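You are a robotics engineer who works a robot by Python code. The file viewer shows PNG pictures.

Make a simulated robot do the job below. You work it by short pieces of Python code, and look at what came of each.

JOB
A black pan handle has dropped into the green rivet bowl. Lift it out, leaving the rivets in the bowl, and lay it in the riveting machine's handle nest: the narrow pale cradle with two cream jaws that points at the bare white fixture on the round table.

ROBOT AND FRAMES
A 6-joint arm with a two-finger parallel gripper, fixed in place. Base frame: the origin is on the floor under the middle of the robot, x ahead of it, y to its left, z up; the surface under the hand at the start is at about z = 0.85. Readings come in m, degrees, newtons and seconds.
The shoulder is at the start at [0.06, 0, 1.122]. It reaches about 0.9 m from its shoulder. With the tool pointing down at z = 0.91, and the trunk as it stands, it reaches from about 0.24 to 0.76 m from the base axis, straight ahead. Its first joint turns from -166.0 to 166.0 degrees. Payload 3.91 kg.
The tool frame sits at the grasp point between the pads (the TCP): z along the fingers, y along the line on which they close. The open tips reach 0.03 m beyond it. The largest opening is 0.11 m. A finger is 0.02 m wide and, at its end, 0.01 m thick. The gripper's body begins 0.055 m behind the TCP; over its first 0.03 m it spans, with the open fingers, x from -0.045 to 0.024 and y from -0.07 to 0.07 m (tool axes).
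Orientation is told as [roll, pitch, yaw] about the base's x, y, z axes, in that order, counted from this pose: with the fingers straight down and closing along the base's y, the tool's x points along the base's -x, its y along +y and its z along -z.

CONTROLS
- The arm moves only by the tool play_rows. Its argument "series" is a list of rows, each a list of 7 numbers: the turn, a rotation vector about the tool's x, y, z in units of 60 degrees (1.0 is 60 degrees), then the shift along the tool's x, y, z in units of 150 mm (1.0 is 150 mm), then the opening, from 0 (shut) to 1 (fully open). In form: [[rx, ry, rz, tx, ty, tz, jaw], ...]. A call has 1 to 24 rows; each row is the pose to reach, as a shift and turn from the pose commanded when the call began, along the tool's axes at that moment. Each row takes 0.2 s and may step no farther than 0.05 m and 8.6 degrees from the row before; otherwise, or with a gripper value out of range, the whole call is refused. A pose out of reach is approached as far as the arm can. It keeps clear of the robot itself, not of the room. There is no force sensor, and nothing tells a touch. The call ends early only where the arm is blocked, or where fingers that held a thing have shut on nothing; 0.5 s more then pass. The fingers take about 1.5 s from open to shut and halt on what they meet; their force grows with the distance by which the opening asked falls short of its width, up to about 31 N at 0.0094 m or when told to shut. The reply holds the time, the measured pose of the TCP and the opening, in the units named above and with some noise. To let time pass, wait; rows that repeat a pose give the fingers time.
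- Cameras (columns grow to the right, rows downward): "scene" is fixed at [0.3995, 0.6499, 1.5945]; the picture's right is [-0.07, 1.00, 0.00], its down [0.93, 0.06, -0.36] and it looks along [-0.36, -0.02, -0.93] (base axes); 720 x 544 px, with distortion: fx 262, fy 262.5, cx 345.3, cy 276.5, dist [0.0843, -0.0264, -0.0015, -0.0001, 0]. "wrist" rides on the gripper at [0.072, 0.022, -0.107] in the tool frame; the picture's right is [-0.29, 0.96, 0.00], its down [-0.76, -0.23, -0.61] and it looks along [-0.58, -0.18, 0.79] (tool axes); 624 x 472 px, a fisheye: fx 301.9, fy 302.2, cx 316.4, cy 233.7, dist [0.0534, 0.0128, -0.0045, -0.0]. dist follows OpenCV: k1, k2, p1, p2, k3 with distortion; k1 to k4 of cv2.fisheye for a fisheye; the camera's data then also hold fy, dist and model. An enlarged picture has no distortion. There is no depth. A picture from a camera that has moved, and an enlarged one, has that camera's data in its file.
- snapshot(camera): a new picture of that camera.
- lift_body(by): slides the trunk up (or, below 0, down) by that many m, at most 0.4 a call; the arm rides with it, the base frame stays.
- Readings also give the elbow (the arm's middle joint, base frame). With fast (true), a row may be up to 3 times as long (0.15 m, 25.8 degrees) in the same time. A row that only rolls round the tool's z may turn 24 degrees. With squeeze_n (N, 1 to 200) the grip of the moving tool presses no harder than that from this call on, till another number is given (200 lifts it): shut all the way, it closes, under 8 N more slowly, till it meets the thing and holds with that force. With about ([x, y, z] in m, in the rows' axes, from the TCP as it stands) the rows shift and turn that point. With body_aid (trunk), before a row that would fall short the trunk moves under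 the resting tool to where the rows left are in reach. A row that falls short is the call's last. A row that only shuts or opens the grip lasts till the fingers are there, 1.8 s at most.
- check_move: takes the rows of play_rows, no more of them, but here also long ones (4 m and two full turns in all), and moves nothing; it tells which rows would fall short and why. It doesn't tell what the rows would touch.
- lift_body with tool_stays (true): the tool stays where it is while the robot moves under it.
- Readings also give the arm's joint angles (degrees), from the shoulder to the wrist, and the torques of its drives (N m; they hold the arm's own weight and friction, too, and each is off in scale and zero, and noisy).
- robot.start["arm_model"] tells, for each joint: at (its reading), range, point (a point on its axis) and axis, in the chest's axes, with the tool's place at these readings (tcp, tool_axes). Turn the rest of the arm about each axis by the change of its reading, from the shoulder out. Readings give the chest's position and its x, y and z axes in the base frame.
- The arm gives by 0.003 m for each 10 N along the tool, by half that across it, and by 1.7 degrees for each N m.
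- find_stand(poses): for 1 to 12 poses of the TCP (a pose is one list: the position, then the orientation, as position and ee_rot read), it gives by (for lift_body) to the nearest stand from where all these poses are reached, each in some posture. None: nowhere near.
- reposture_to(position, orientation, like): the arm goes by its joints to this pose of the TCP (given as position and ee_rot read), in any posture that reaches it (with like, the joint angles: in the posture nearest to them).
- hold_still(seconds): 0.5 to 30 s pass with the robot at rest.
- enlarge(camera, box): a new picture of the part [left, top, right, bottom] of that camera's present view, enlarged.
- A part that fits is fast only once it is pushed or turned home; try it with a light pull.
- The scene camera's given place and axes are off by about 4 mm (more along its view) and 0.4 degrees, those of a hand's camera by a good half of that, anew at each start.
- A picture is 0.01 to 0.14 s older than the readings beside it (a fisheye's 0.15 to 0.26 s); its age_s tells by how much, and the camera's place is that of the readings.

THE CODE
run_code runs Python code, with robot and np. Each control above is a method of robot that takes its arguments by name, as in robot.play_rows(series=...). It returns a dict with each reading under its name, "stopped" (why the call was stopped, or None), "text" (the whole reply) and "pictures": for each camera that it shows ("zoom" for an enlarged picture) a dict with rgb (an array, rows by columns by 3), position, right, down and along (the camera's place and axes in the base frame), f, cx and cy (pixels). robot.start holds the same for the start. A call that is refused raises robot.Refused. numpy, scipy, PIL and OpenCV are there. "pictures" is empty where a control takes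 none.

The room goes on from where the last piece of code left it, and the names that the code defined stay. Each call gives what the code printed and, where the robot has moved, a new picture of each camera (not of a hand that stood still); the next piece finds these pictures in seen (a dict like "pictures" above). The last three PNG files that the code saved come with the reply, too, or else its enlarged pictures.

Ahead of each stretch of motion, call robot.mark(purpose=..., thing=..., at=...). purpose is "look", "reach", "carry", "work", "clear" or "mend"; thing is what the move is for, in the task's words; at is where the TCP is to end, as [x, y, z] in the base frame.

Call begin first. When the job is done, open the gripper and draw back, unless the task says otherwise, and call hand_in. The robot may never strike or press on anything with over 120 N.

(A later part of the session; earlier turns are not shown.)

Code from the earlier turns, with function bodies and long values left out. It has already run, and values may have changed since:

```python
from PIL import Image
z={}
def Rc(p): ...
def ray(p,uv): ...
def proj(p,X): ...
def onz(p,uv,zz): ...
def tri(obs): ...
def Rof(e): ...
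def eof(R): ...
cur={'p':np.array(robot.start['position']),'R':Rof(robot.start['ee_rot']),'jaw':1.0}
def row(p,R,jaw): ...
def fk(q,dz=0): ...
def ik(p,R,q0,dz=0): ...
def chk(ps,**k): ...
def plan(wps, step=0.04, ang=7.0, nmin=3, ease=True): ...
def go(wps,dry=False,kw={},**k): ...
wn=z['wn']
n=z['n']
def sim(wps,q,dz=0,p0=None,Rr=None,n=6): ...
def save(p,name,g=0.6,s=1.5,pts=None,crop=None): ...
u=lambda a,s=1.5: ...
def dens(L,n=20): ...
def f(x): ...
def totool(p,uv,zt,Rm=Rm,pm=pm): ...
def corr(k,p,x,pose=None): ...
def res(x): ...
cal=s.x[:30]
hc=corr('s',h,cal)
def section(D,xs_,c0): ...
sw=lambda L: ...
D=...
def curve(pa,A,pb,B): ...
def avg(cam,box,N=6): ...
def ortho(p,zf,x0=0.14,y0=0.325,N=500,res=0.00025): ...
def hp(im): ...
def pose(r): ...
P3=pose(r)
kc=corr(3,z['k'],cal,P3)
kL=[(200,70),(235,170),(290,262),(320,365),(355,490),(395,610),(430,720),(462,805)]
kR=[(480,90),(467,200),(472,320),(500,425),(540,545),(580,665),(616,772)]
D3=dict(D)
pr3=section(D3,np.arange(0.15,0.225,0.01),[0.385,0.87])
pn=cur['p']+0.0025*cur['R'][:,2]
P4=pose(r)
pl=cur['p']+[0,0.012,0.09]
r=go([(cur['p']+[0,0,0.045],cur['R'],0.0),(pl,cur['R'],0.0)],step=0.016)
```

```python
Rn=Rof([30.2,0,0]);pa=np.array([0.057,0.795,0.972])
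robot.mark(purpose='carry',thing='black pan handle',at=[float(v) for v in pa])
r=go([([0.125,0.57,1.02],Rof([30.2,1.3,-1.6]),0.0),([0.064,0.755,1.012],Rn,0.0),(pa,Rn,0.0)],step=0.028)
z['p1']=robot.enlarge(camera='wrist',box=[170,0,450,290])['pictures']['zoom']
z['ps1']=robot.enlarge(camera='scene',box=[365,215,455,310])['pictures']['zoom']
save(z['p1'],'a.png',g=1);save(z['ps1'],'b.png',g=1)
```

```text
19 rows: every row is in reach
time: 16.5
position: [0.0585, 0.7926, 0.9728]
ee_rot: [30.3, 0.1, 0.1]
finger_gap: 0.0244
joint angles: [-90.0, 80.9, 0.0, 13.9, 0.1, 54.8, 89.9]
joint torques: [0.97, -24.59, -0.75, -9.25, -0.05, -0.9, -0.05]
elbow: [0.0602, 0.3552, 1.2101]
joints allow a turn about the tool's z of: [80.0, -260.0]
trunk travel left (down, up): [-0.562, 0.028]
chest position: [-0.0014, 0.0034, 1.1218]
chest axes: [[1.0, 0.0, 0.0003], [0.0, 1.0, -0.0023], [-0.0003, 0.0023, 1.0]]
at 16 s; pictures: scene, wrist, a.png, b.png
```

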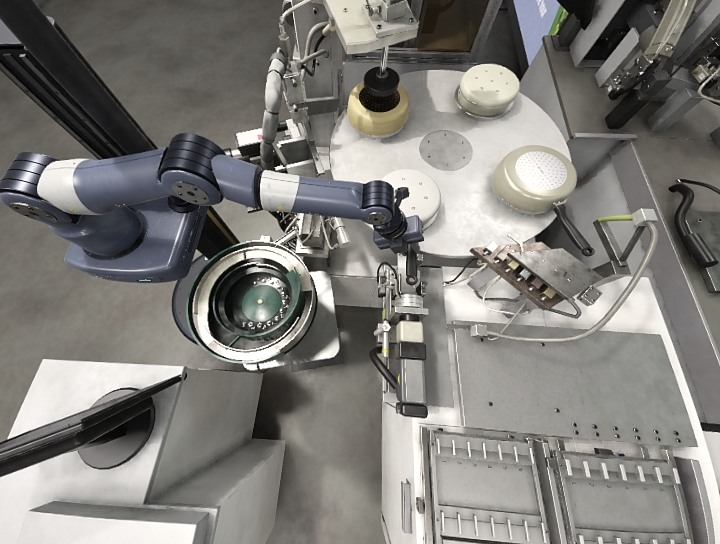

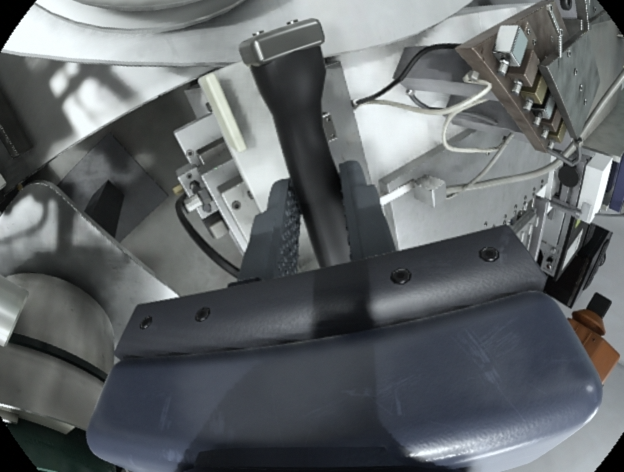

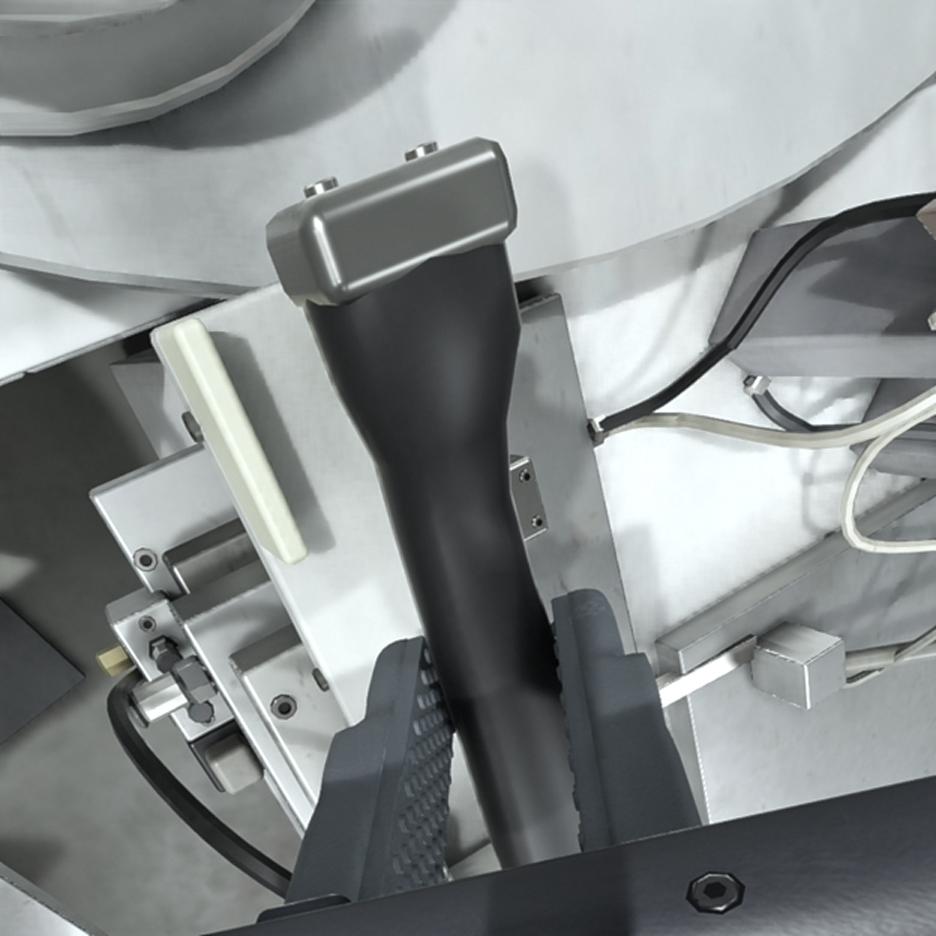

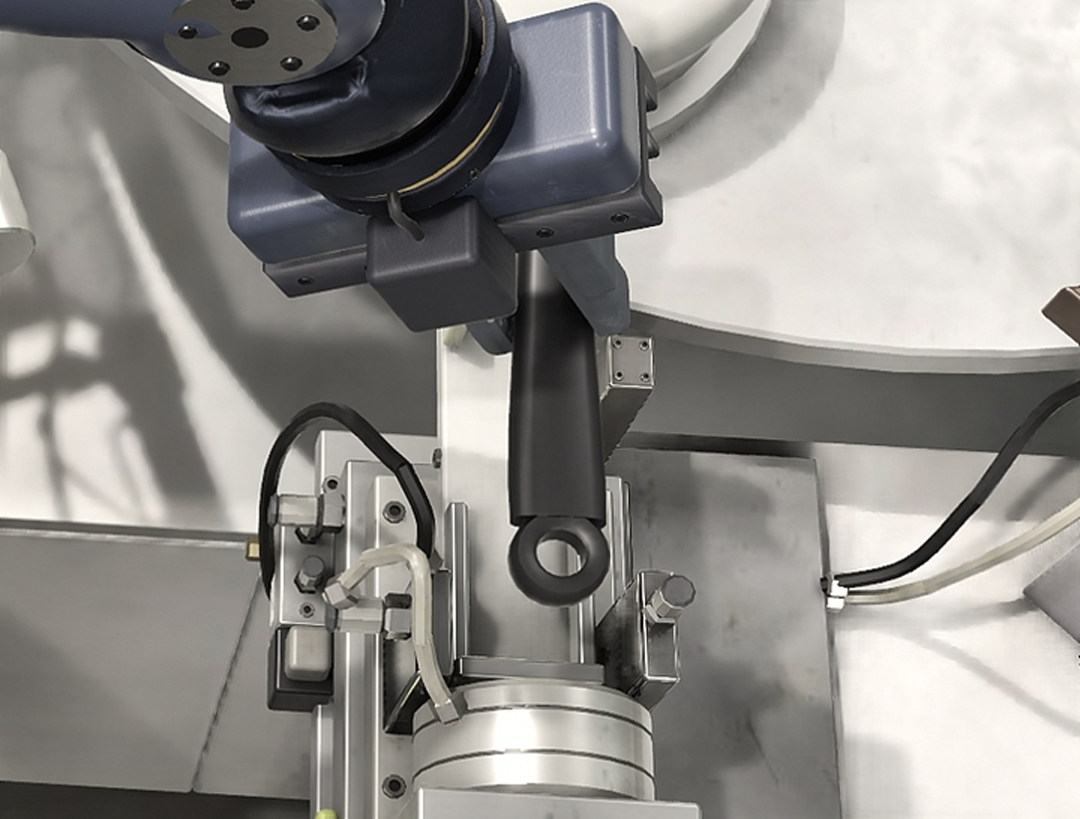

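```python
P5=pose(r);p1=corr(5,z['p1'],cal,P5);ps1=corr('s',z['ps1'],cal);nc=corr('s',n,cal);n2c=corr('s',z['n2'],cal);wnc=corr(1,wn,cal)
print('jawL front',tri([(p1,u((187,326))),(n2c,(276,92))]),tri([(p1,u((187,326))),(wnc,(357,288))]))
print('jawL rear',tri([(p1,u((292,553))),(n2c,(277,264))]),tri([(p1,u((292,553))),(wnc,(326,388))]))
print('floor corner',tri([(p1,u((155,329))),(n2c,(245,141))]),tri([(p1,u((155,329))),(wnc,(307,302))]))
print('post screws',tri([(p1,u((524,476))),(n2c,(533,303))]),tri([(p1,u((536,522))),(n2c,(535,348))]))
print('screw2',tri([(p1,u((320,680))),(n2c,(241,464))]))
# handle points in tool frame, from the grasp
Hw=np.array([[0.1186,0.3876,0.8934],[0.13,0.3871,0.883],[0.19,0.3841,0.8664],[0.26,0.3803,0.8636],[0.2739,0.379,0.8665]])+[0.0005,0.001,0]
Ht=(Hw-P4[0])@P4[1];print(Ht.round(4));Hn=P5[0]+Ht@P5[1].T;print(Hn.round(4))
zr=Hn[4,2]
print('ring ctr',onz(ps1,u((560,556)),zr).round(4),'ring end',onz(ps1,u((559,607)),zr-0.006).round(4),'grip',onz(ps1,u((557,480)),Hn[3,2]).round(4),onz(ps1,u((554,350)),Hn[2,2]).round(4))
print('ferrule',onz(p1,u((410,212)),Hn[0,2]).round(4))
for zz in (0.89,0.9,0.91,0.92): print(zz,'end plate',onz(ps1,u((460,658)),zz).round(4),onz(ps1,u((603,666)),zz).round(4))
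im=Image.fromarray(wn['rgb']).crop((210,440,400,624)).resize((950,920),Image.BICUBIC);im.save('a.png')
z['e']=robot.enlarge(camera='scene',box=[390,272,430,305])['pictures']['zoom'];save(z['e'],'b.png',g=1)
```

```text
jawL front (array([-0.0105,  0.7869,  0.8983]), [0.0006, 0.0006]) (array([-0.0102,  0.7875,  0.898 ]), [0.0003, 0.0003])
jawL rear (array([0.0358, 0.787 , 0.8959]), [0.0004, 0.0004]) (array([0.0368, 0.7874, 0.8969]), [0.0012, 0.0012])
floor corner (array([-0.0117,  0.7848,  0.8711]), [0.0011, 0.0011]) (array([-0.0112,  0.7871,  0.8632]), [0.0003, 0.0003])
post screws (array([0.0432, 0.8478, 0.8978]), [0.0002, 0.0002]) (array([0.0551, 0.8478, 0.8977]), [0.0001, 0.0001])
screw2 (array([0.0777, 0.7831, 0.8696]), [0.0007, 0.0007])
[[ 0.0709  0.0127  0.0038]
 [ 0.059   0.0079  0.0124]
 [-0.0017  0.0013  0.0248]
 [-0.0719  0.0017  0.0247]
 [-0.0857  0.003   0.0214]]
[[-1.240e-02  8.053e-01  9.760e-01]
 [-5.000e-04  8.056e-01  9.661e-01]
 [ 6.020e-02  8.063e-01  9.521e-01]
 [ 1.303e-01  8.066e-01  9.522e-01]
 [ 1.442e-01  8.061e-01  9.557e-01]]
ring ctr [0.1453 0.8029 0.9557] ring end [0.1594 0.8037 0.9497] grip [0.1191 0.8035 0.9522] [0.0749 0.8037 0.9521]
ferrule [-0.0141  0.8018  0.976 ]
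0.89 end plate [0.1569 0.7857 0.89  ] [0.1565 0.8319 0.89  ]
0.9 end plate [0.1603 0.7837 0.9   ] [0.16   0.8292 0.9   ]
0.91 end plate [0.1638 0.7817 0.91  ] [0.1634 0.8266 0.91  ]
0.92 end plate [0.1672 0.7798 0.92  ] [0.1669 0.824  0.92  ]
at 16 s; pictures: a.png, b.png
```

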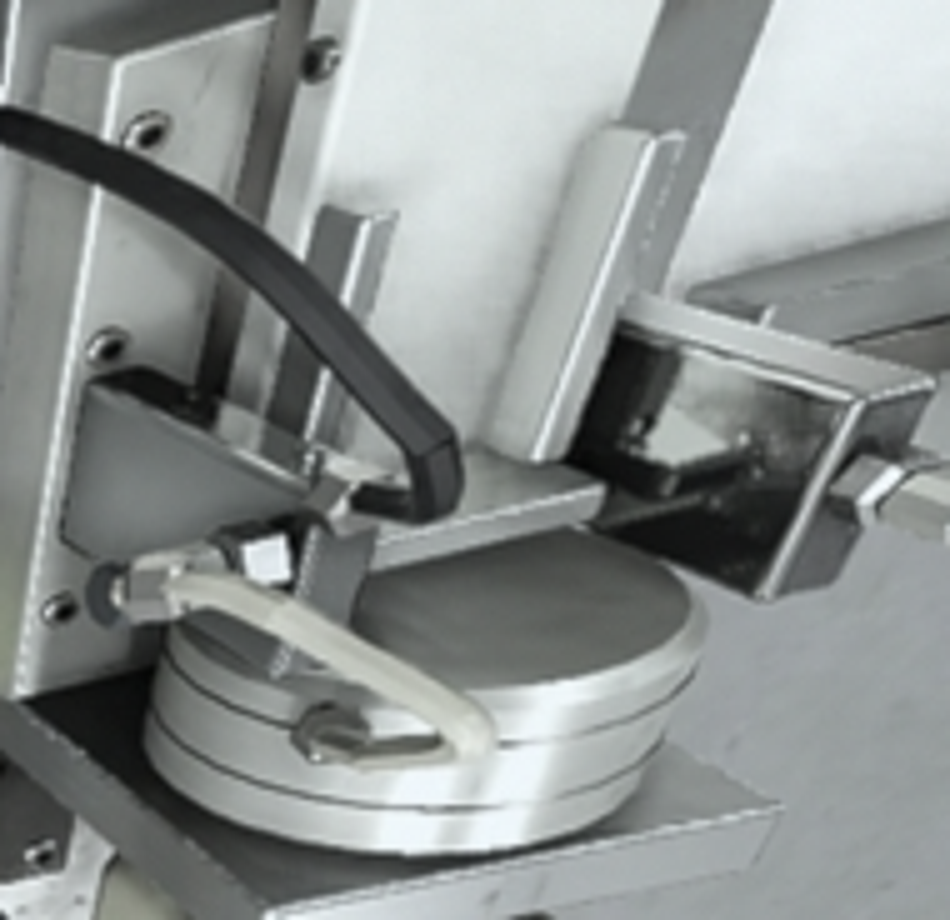

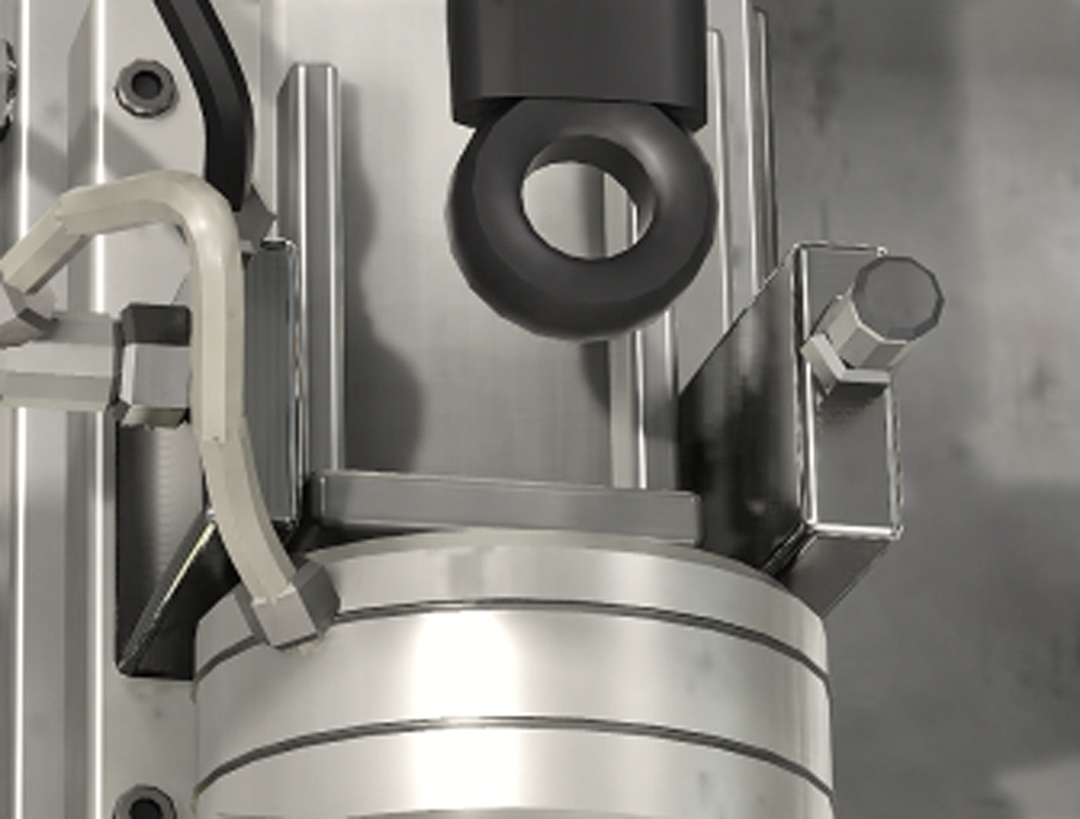

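```python
ec=corr('s',z['e'],cal)
print('end plate',tri([(wnc,(330.2,537)),(ec,u((698,492)))]),'rail foot',tri([(wnc,(210+598/5-.4,440+125/5-.4)),(nc,(381,326))]))
print('jaw rear edges',onz(n2c,(277,268),0.898).round(4),onz(n2c,(450,278),0.898).round(4))
off=P5[0]-cur['p'];print(off)
Rp=Rof([30.0,4,0]);pb=np.array([0.0555,0.7948,0.937])
robot.mark(purpose='carry',thing='black pan handle',at=[0.0555,0.7948,0.9165])
r=go([(pb-off,Rp,0.0)],step=0.011)
P6=pose(r)
z['p2']=robot.enlarge(camera='wrist',box=[170,0,450,290])['pictures']['zoom']
z['ps2']=robot.enlarge(camera='scene',box=[378,240,440,302])['pictures']['zoom']
save(z['p2'],'a.png',g=1);save(z['ps2'],'b.png',g=0.8)
```

```text
end plate (array([0.1592, 0.8293, 0.8981]), [0.0005, 0.0005]) rail foot (array([0.1016, 0.8259, 0.8765]), [0.0002, 0.0002])
jaw rear edges [0.038  0.7861 0.898 ] [0.038  0.8278 0.898 ]
[ 0.0015 -0.0024  0.0008]
6 rows: every row is in reach
time: 18.2
position: [0.0557, 0.7953, 0.9365]
ee_rot: [30.0, 4.1, 0.1]
finger_gap: 0.0244
joint angles: [-89.2, 85.1, 0.0, 11.3, 4.9, 53.6, 88.4]
joint torques: [0.84, -25.58, 0.42, -8.55, 0.1, -0.94, 0.08]
elbow: [0.0649, 0.3617, 1.1825]
joints allow a turn about the tool's z of: [80.0, -260.0]
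trunk travel left (down, up): [-0.562, 0.028]
chest position: [-0.0013, 0.0034, 1.1217]
chest axes: [[1.0, 0.0, 0.0003], [0.0, 1.0, -0.0023], [-0.0003, 0.0023, 1.0]]
at 18 s; pictures: scene, wrist, a.png, b.png
```

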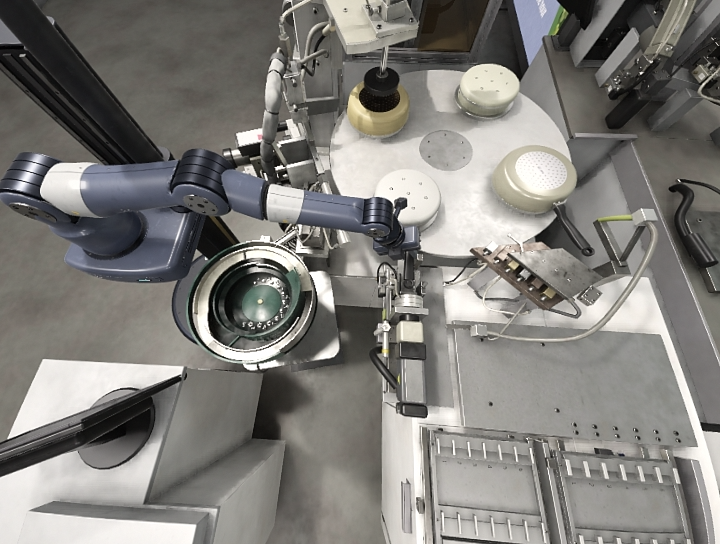

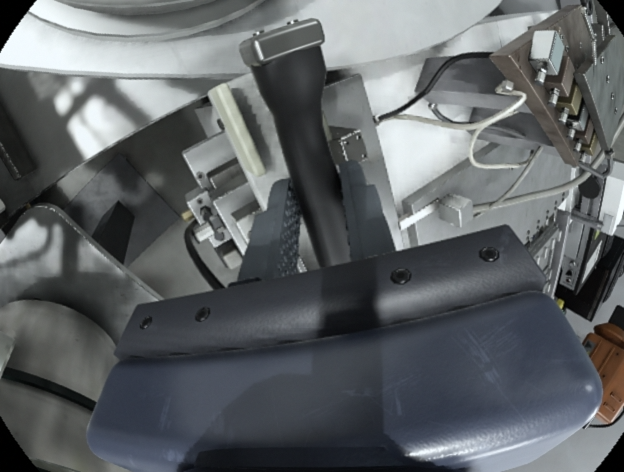

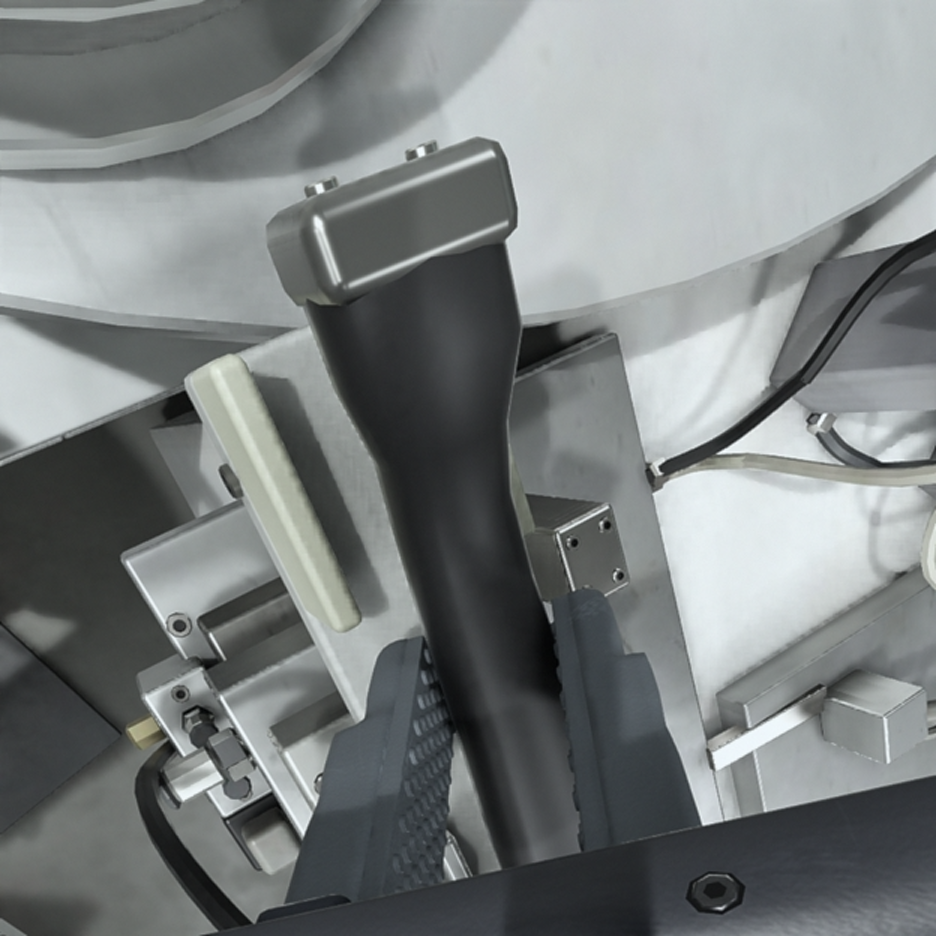

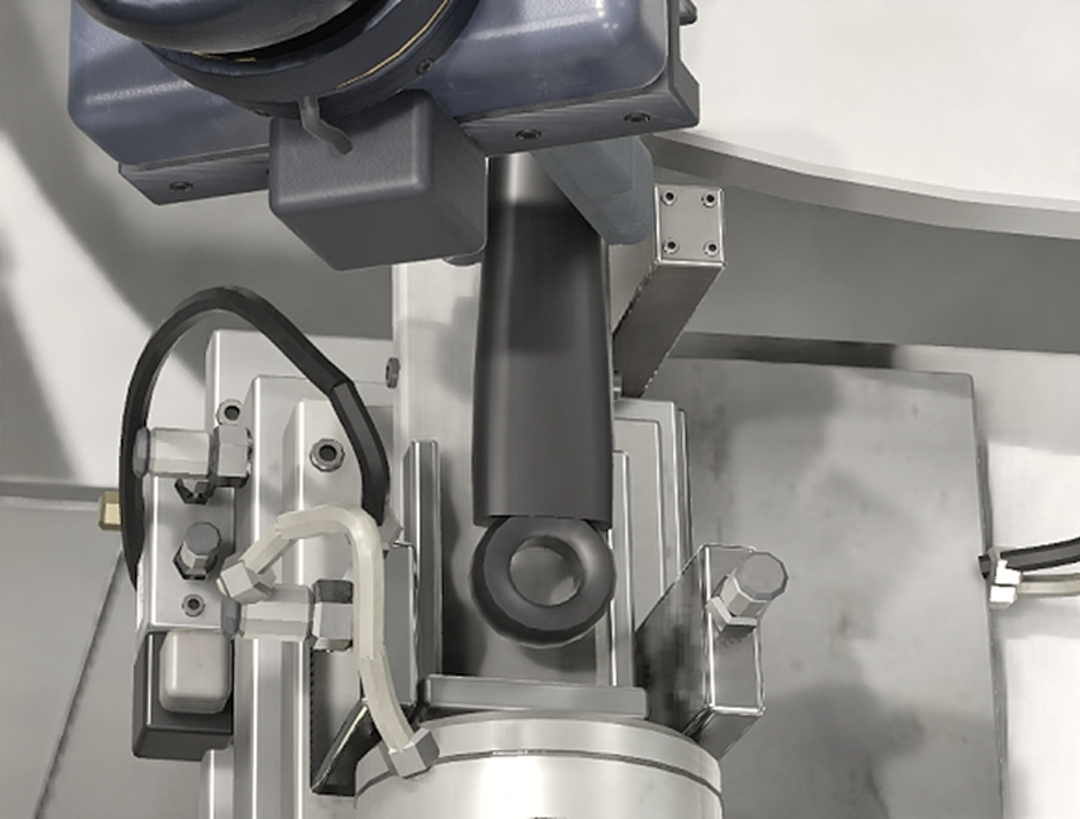

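```python
p2=corr(6,z['p2'],cal,P6);ps2=corr('s',z['ps2'],cal)
Hn=P6[0]+Ht@P6[1].T;print(Hn.round(4));zr=Hn[4,2]
print('ring ctr',onz(ps2,u((543,577)),zr-0.004).round(4),'ring end',onz(ps2,u((540,647)),zr-0.006).round(4),'grip',onz(ps2,u((543,470)),Hn[3,2]).round(4),onz(ps2,u((545,270)),Hn[2,2]).round(4))
print('jawL rear',tri([(p2,u((345,621))),(n2c,(277,264))]),onz(p2,u((349,630)),0.897).round(4),'front',tri([(p2,u((229,361))),(n2c,(276,92))]))
print('post',tri([(p2,u((605,524))),(n2c,(533,303))]))
print('ferrule',onz(p2,u((410,212)),Hn[0,2]).round(4))
print('tips',np.array([P6[0]+P6[1]@np.array([sx*0.01,yy,0.03]) for sx in(-1,1) for yy in (-0.0222,-0.0122,0.0122,0.0222)]).round(4))
# floor height from the front edge and jaw foot
print('jaw foot',tri([(p2,u((190,376))),(n2c,(250,143))]),tri([(p2,u((186,379))),(n2c,(245,141))]))
```

```text
[[-0.0148  0.808   0.9446]
 [-0.0037  0.8082  0.9339]
 [ 0.0559  0.8088  0.9156]
 [ 0.1259  0.8092  0.9109]
 [ 0.1399  0.8087  0.9134]]
ring ctr [0.1395 0.8061 0.9094] ring end [0.1543 0.8056 0.9074] grip [0.1161 0.8062 0.9109] [0.0718 0.8066 0.9156]
jawL rear (array([0.0366, 0.787 , 0.8974]), [0.0007, 0.0007]) [0.0387 0.7877 0.897 ] front (array([-0.0106,  0.7874,  0.8985]), [0.0011, 0.0011])
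post (array([0.0436, 0.8478, 0.8992]), [0.0006, 0.0006])
ferrule [-0.0169  0.806   0.9446]
tips [[0.063  0.7911 0.8988]
 [0.0634 0.7997 0.9038]
 [0.0642 0.8209 0.916 ]
 [0.0646 0.8295 0.9209]
 [0.0431 0.7911 0.9002]
 [0.0434 0.7997 0.9052]
 [0.0443 0.8208 0.9174]
 [0.0446 0.8295 0.9224]]
jaw foot (array([-0.011 ,  0.7854,  0.8715]), [0.0005, 0.0005]) (array([-0.0108,  0.7841,  0.8727]), [0.0007, 0.0007])
at 18 s; pictures: none, as the robot has not moved
```

```python
robot.mark(purpose='carry',thing='black pan handle',at=[0.056,0.7953,0.915])
r=go([(cur['p']+[0.0005,0,-0.0215],Rp,0.0)],step=0.008)
P7=pose(r)
z['p3']=robot.enlarge(camera='wrist',box=[170,0,450,290])['pictures']['zoom']
z['ps3']=robot.enlarge(camera='scene',box=[378,240,440,302])['pictures']['zoom']
save(z['p3'],'a.png',g=1);save(z['ps3'],'b.png',g=0.8)
```

```text
5 rows: every row is in reach
time: 19.6
position: [0.0558, 0.7943, 0.915]
ee_rot: [30.0, 4.1, 0.0]
finger_gap: 0.0247
joint angles: [-89.2, 87.3, 0.0, 10.4, 5.0, 52.3, 88.2]
joint torques: [1.32, -23.7, -0.49, -8.68, 0.19, -0.74, 0.02]
elbow: [0.0648, 0.3613, 1.1715]
joints allow a turn about the tool's z of: [80.0, -260.0]
trunk travel left (down, up): [-0.562, 0.028]
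chest position: [-0.0013, 0.0033, 1.1218]
chest axes: [[1.0, 0.0, 0.0003], [0.0, 1.0, -0.0022], [-0.0003, 0.0022, 1.0]]
at 20 s; pictures: scene, wrist, a.png, b.png
```

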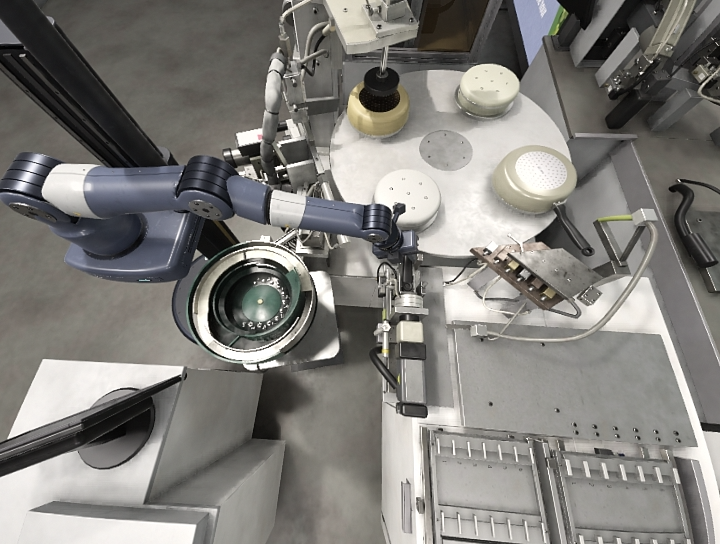

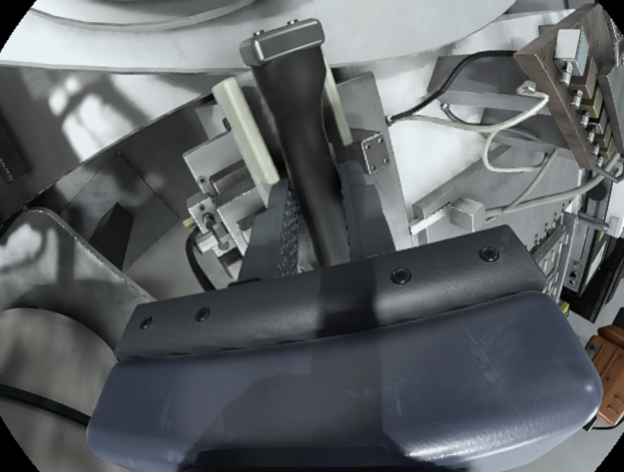

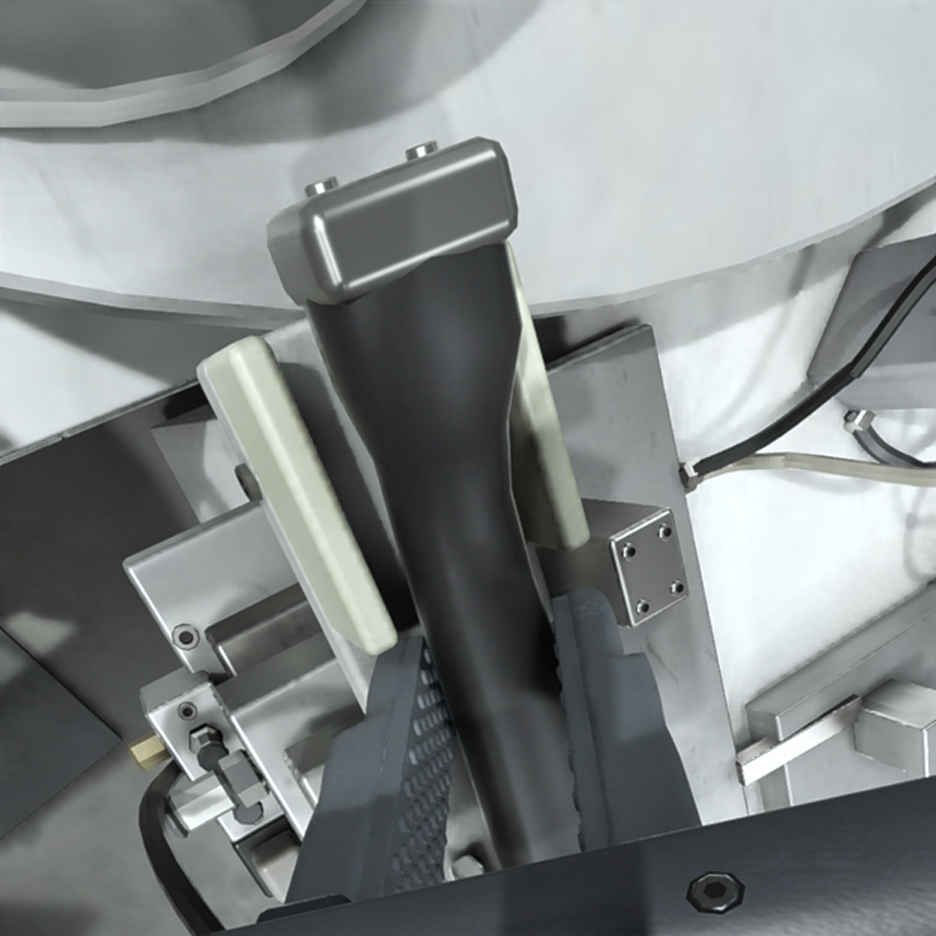

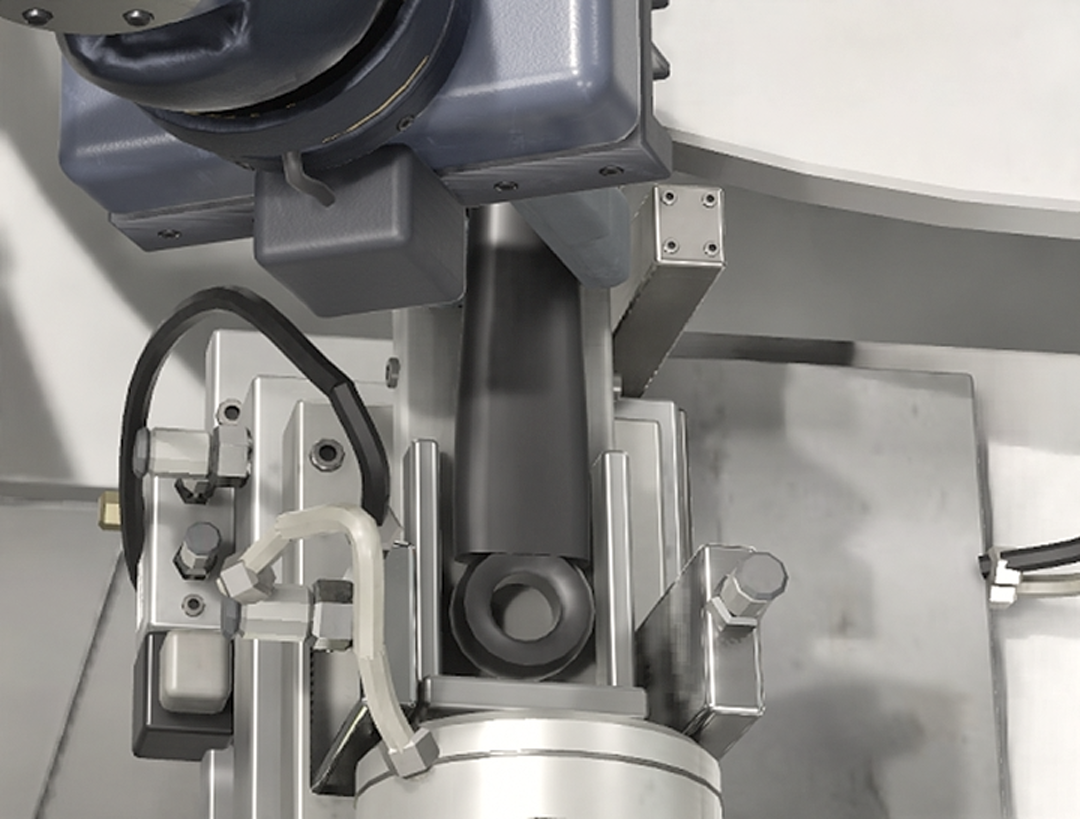

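```python
robot.mark(purpose='clear',thing='black pan handle',at=[0.056,0.7943,0.916])
pn=cur['p']+[0,0,0.001]
r=robot.play_rows(series=[row(cur['p'],Rp,0.235),row(cur['p'],Rp,0.27),row(pn,Rp,0.305)]);print(r['text'])
cur.update(p=pn,jaw=0.305)
z['p4']=robot.enlarge(camera='wrist',box=[170,0,450,290])['pictures']['zoom']
z['ps4']=robot.enlarge(camera='scene',box=[378,240,440,302])['pictures']['zoom']
save(z['p4'],'a.png',g=0.8);save(z['ps4'],'b.png',g=0.8)
```

```text
time: 20.9
position: [0.0556, 0.796, 0.9176]
ee_rot: [29.9, 4.0, 0.0]
finger_gap: 0.0334
joint angles: [-89.2, 87.6, 0.0, 9.6, 4.8, 52.9, 88.4]
joint torques: [0.51, -22.99, -0.17, -7.19, 0.13, -0.42, 0.05]
elbow: [0.0629, 0.362, 1.1651]
joints allow a turn about the tool's z of: [80.0, -260.0]
trunk travel left (down, up): [-0.562, 0.028]
chest position: [-0.0013, 0.0032, 1.1218]
chest axes: [[1.0, 0.0, 0.0003], [0.0, 1.0, -0.0021], [-0.0003, 0.0021, 1.0]]
at 21 s; pictures: scene, wrist, a.png, b.png
```

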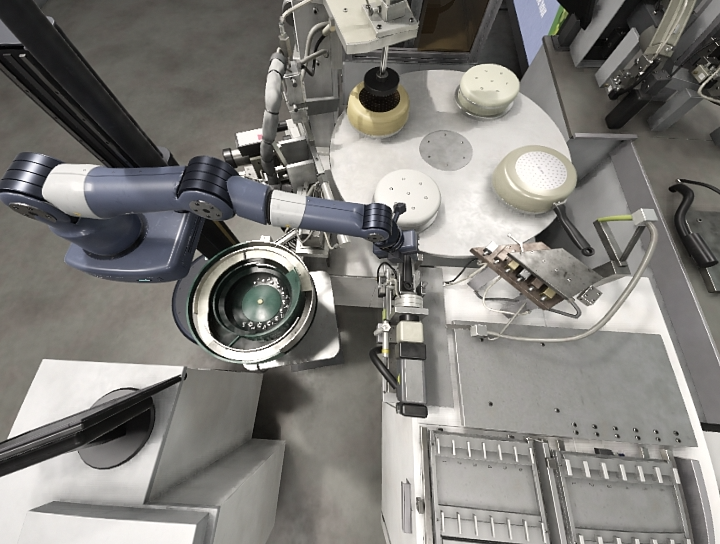

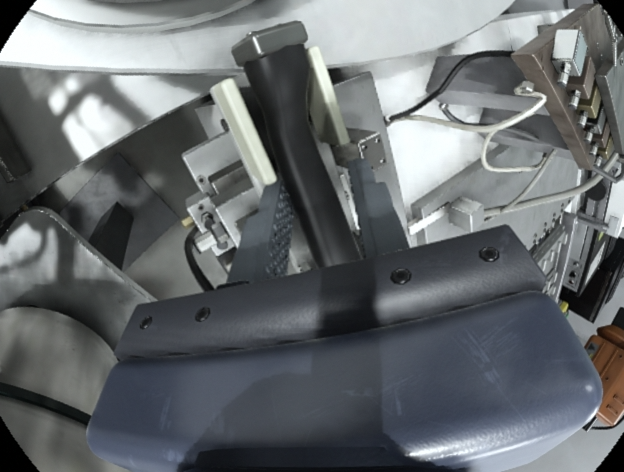

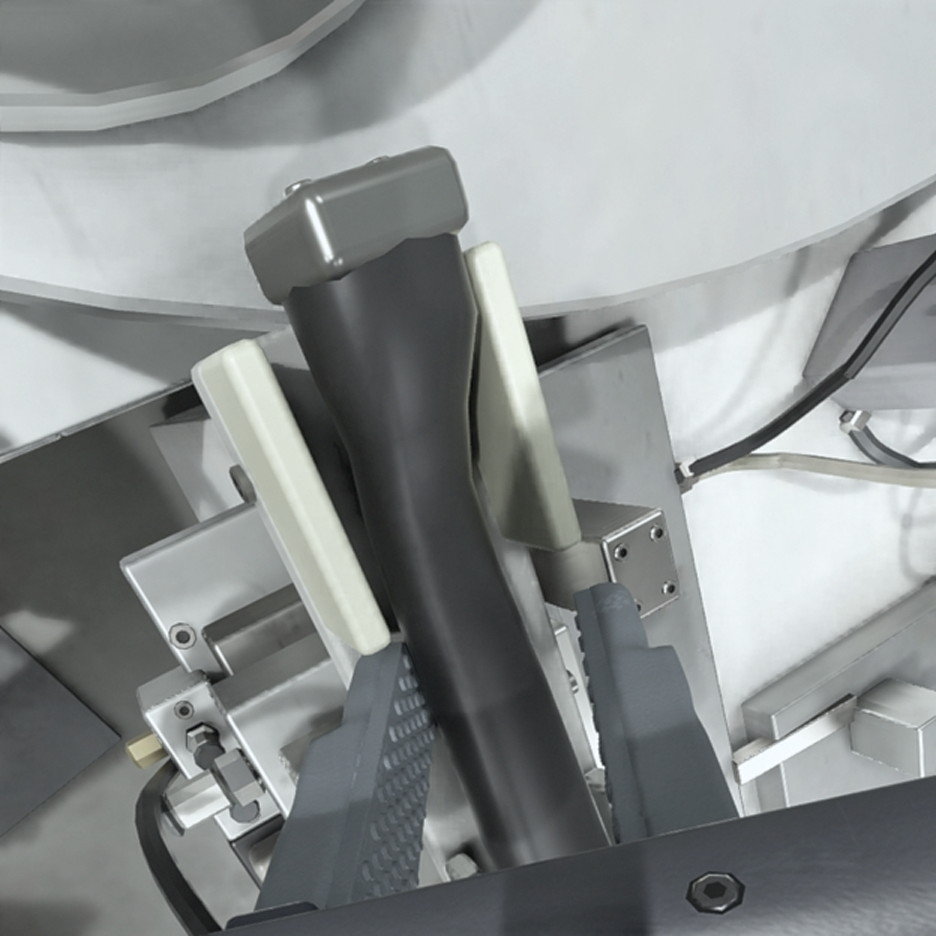

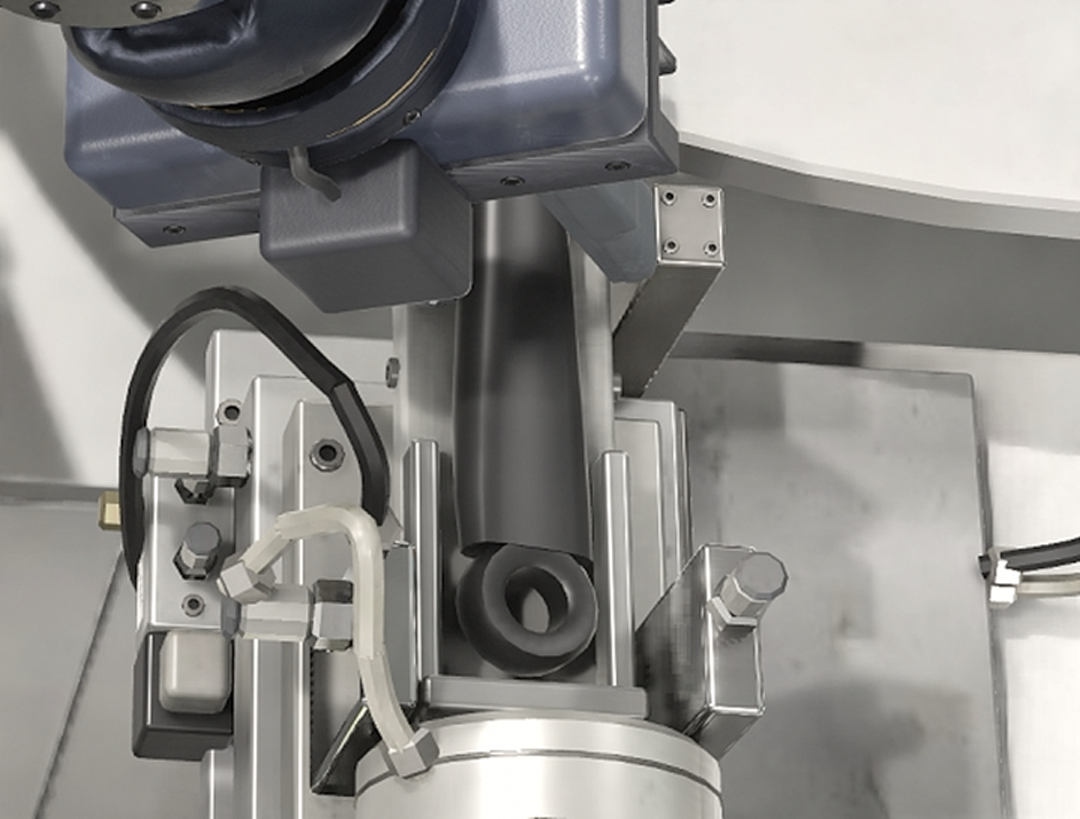

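```python
c=cur['p'].copy()
robot.mark(purpose='clear',thing='black pan handle',at=[0.056,0.70,1.04])
pl=[(c+[0,-0.002,0.0007],Rp,0.33),(c+[0,-0.0045,0.0016],Rp,0.355),(c+[0,-0.007,0.003],Rp,0.38),(c+[0,-0.010,0.007],Rp,0.39),(c+[0,-0.015,0.016],Rp,0.40),(c+[0,-0.023,0.030],Rp,0.42),(c+[0,-0.035,0.050],Rp,0.52),(c+[0,-0.050,0.072],Rp,0.64),(c+[0,-0.066,0.093],Rp,0.76),(c+[0,-0.081,0.110],Rp,0.88),(c+[0,-0.091,0.120],Rp,1.0),(c+[0,-0.095,0.124],Rp,1.0)]
rows=[row(*x) for x in pl];t=robot.check_move(series=rows)['text'];print(t)
if 'every row' in t:
    r=robot.play_rows(series=rows);print(r['text']);cur.update(p=pl[-1][0],jaw=1.0)
P8=pose(r)
z['p5']=robot.enlarge(camera='wrist',box=[200,20,440,280])['pictures']['zoom']
z['ps5']=robot.enlarge(camera='scene',box=[370,222,450,302])['pictures']['zoom']
z['bs']=robot.enlarge(camera='scene',box=[220,255,300,335])['pictures']['zoom']
save(z['p5'],'a.png',g=0.8);save(z['ps5'],'b.png',g=0.8);save(z['bs'],'c.png',g=0.6)
```

```text
every row is in reach
time: 23.7
position: [0.0574, 0.6999, 1.0404]
ee_rot: [30.2, 4.1, 0.2]
finger_gap: 0.11
joint angles: [-89.1, 56.0, 0.0, 51.9, 6.1, 42.0, 86.7]
joint torques: [0.98, -20.9, 0.01, -8.63, 0.05, -0.74, -0.01]
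elbow: [0.0646, 0.2853, 1.3506]
joints allow a turn about the tool's z of: [80.0, -260.0]
trunk travel left (down, up): [-0.562, 0.028]
chest position: [-0.0013, 0.0031, 1.1217]
chest axes: [[1.0, 0.0, 0.0003], [0.0, 1.0, -0.002], [-0.0003, 0.002, 1.0]]
at 24 s; pictures: scene, wrist, a.png, b.png, c.png
```

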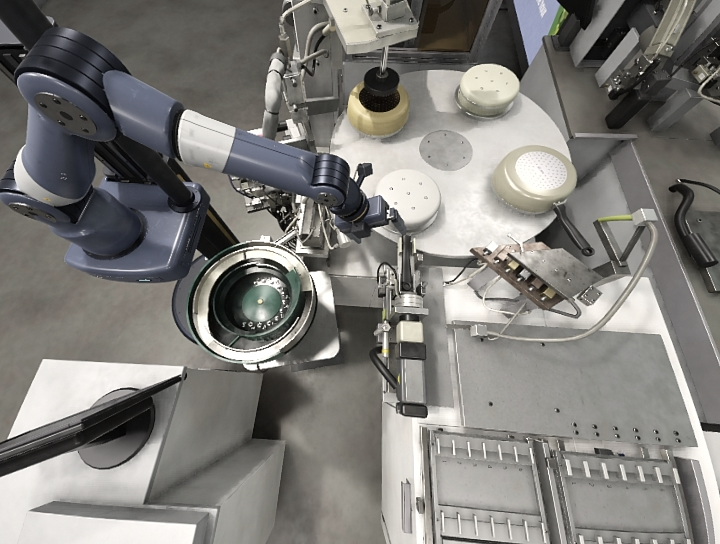

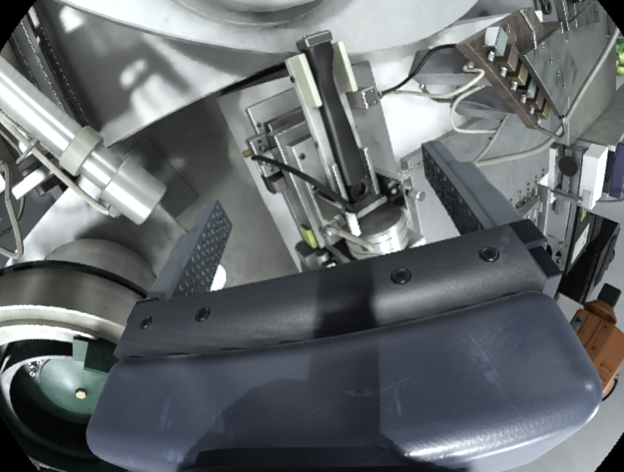

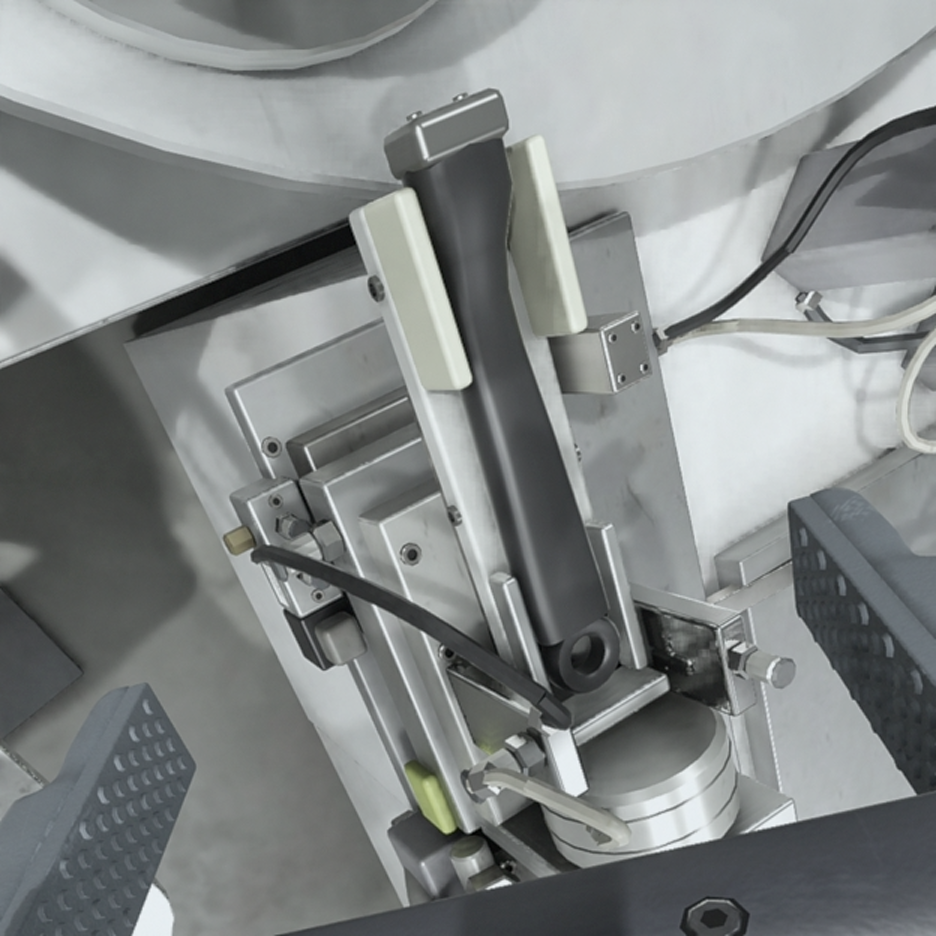

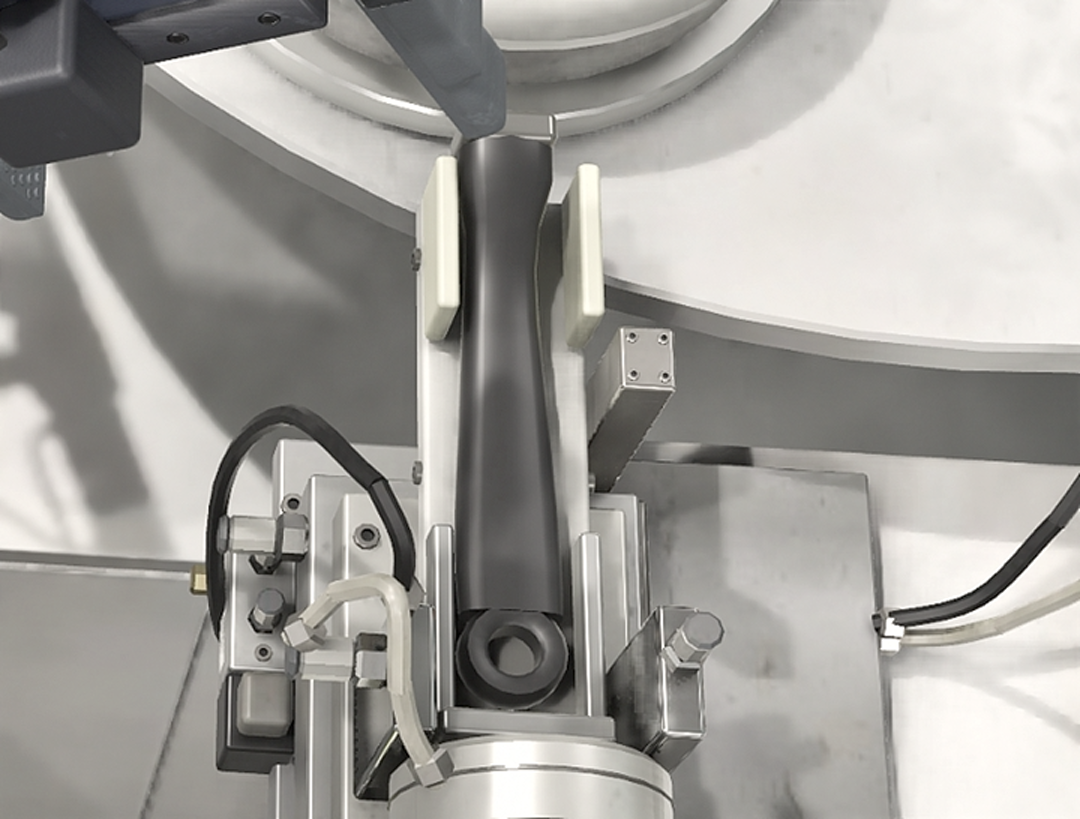

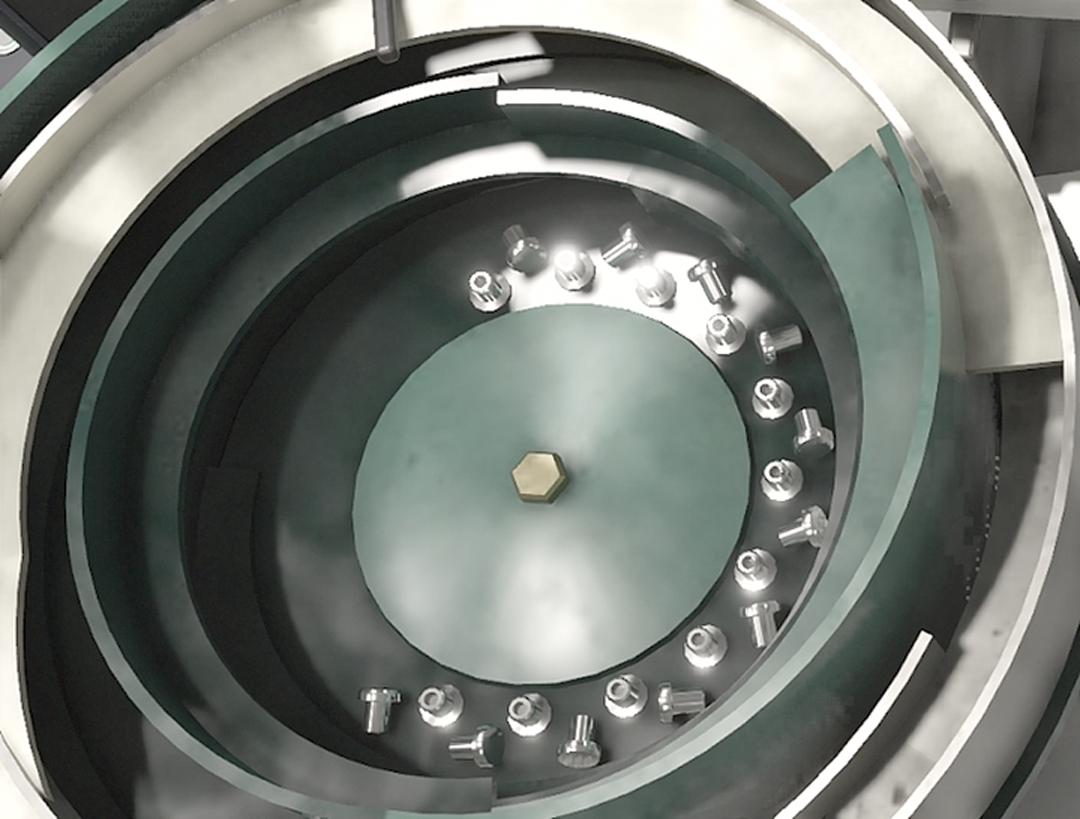

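Request:
hand_in()

```text
Handed in.
```

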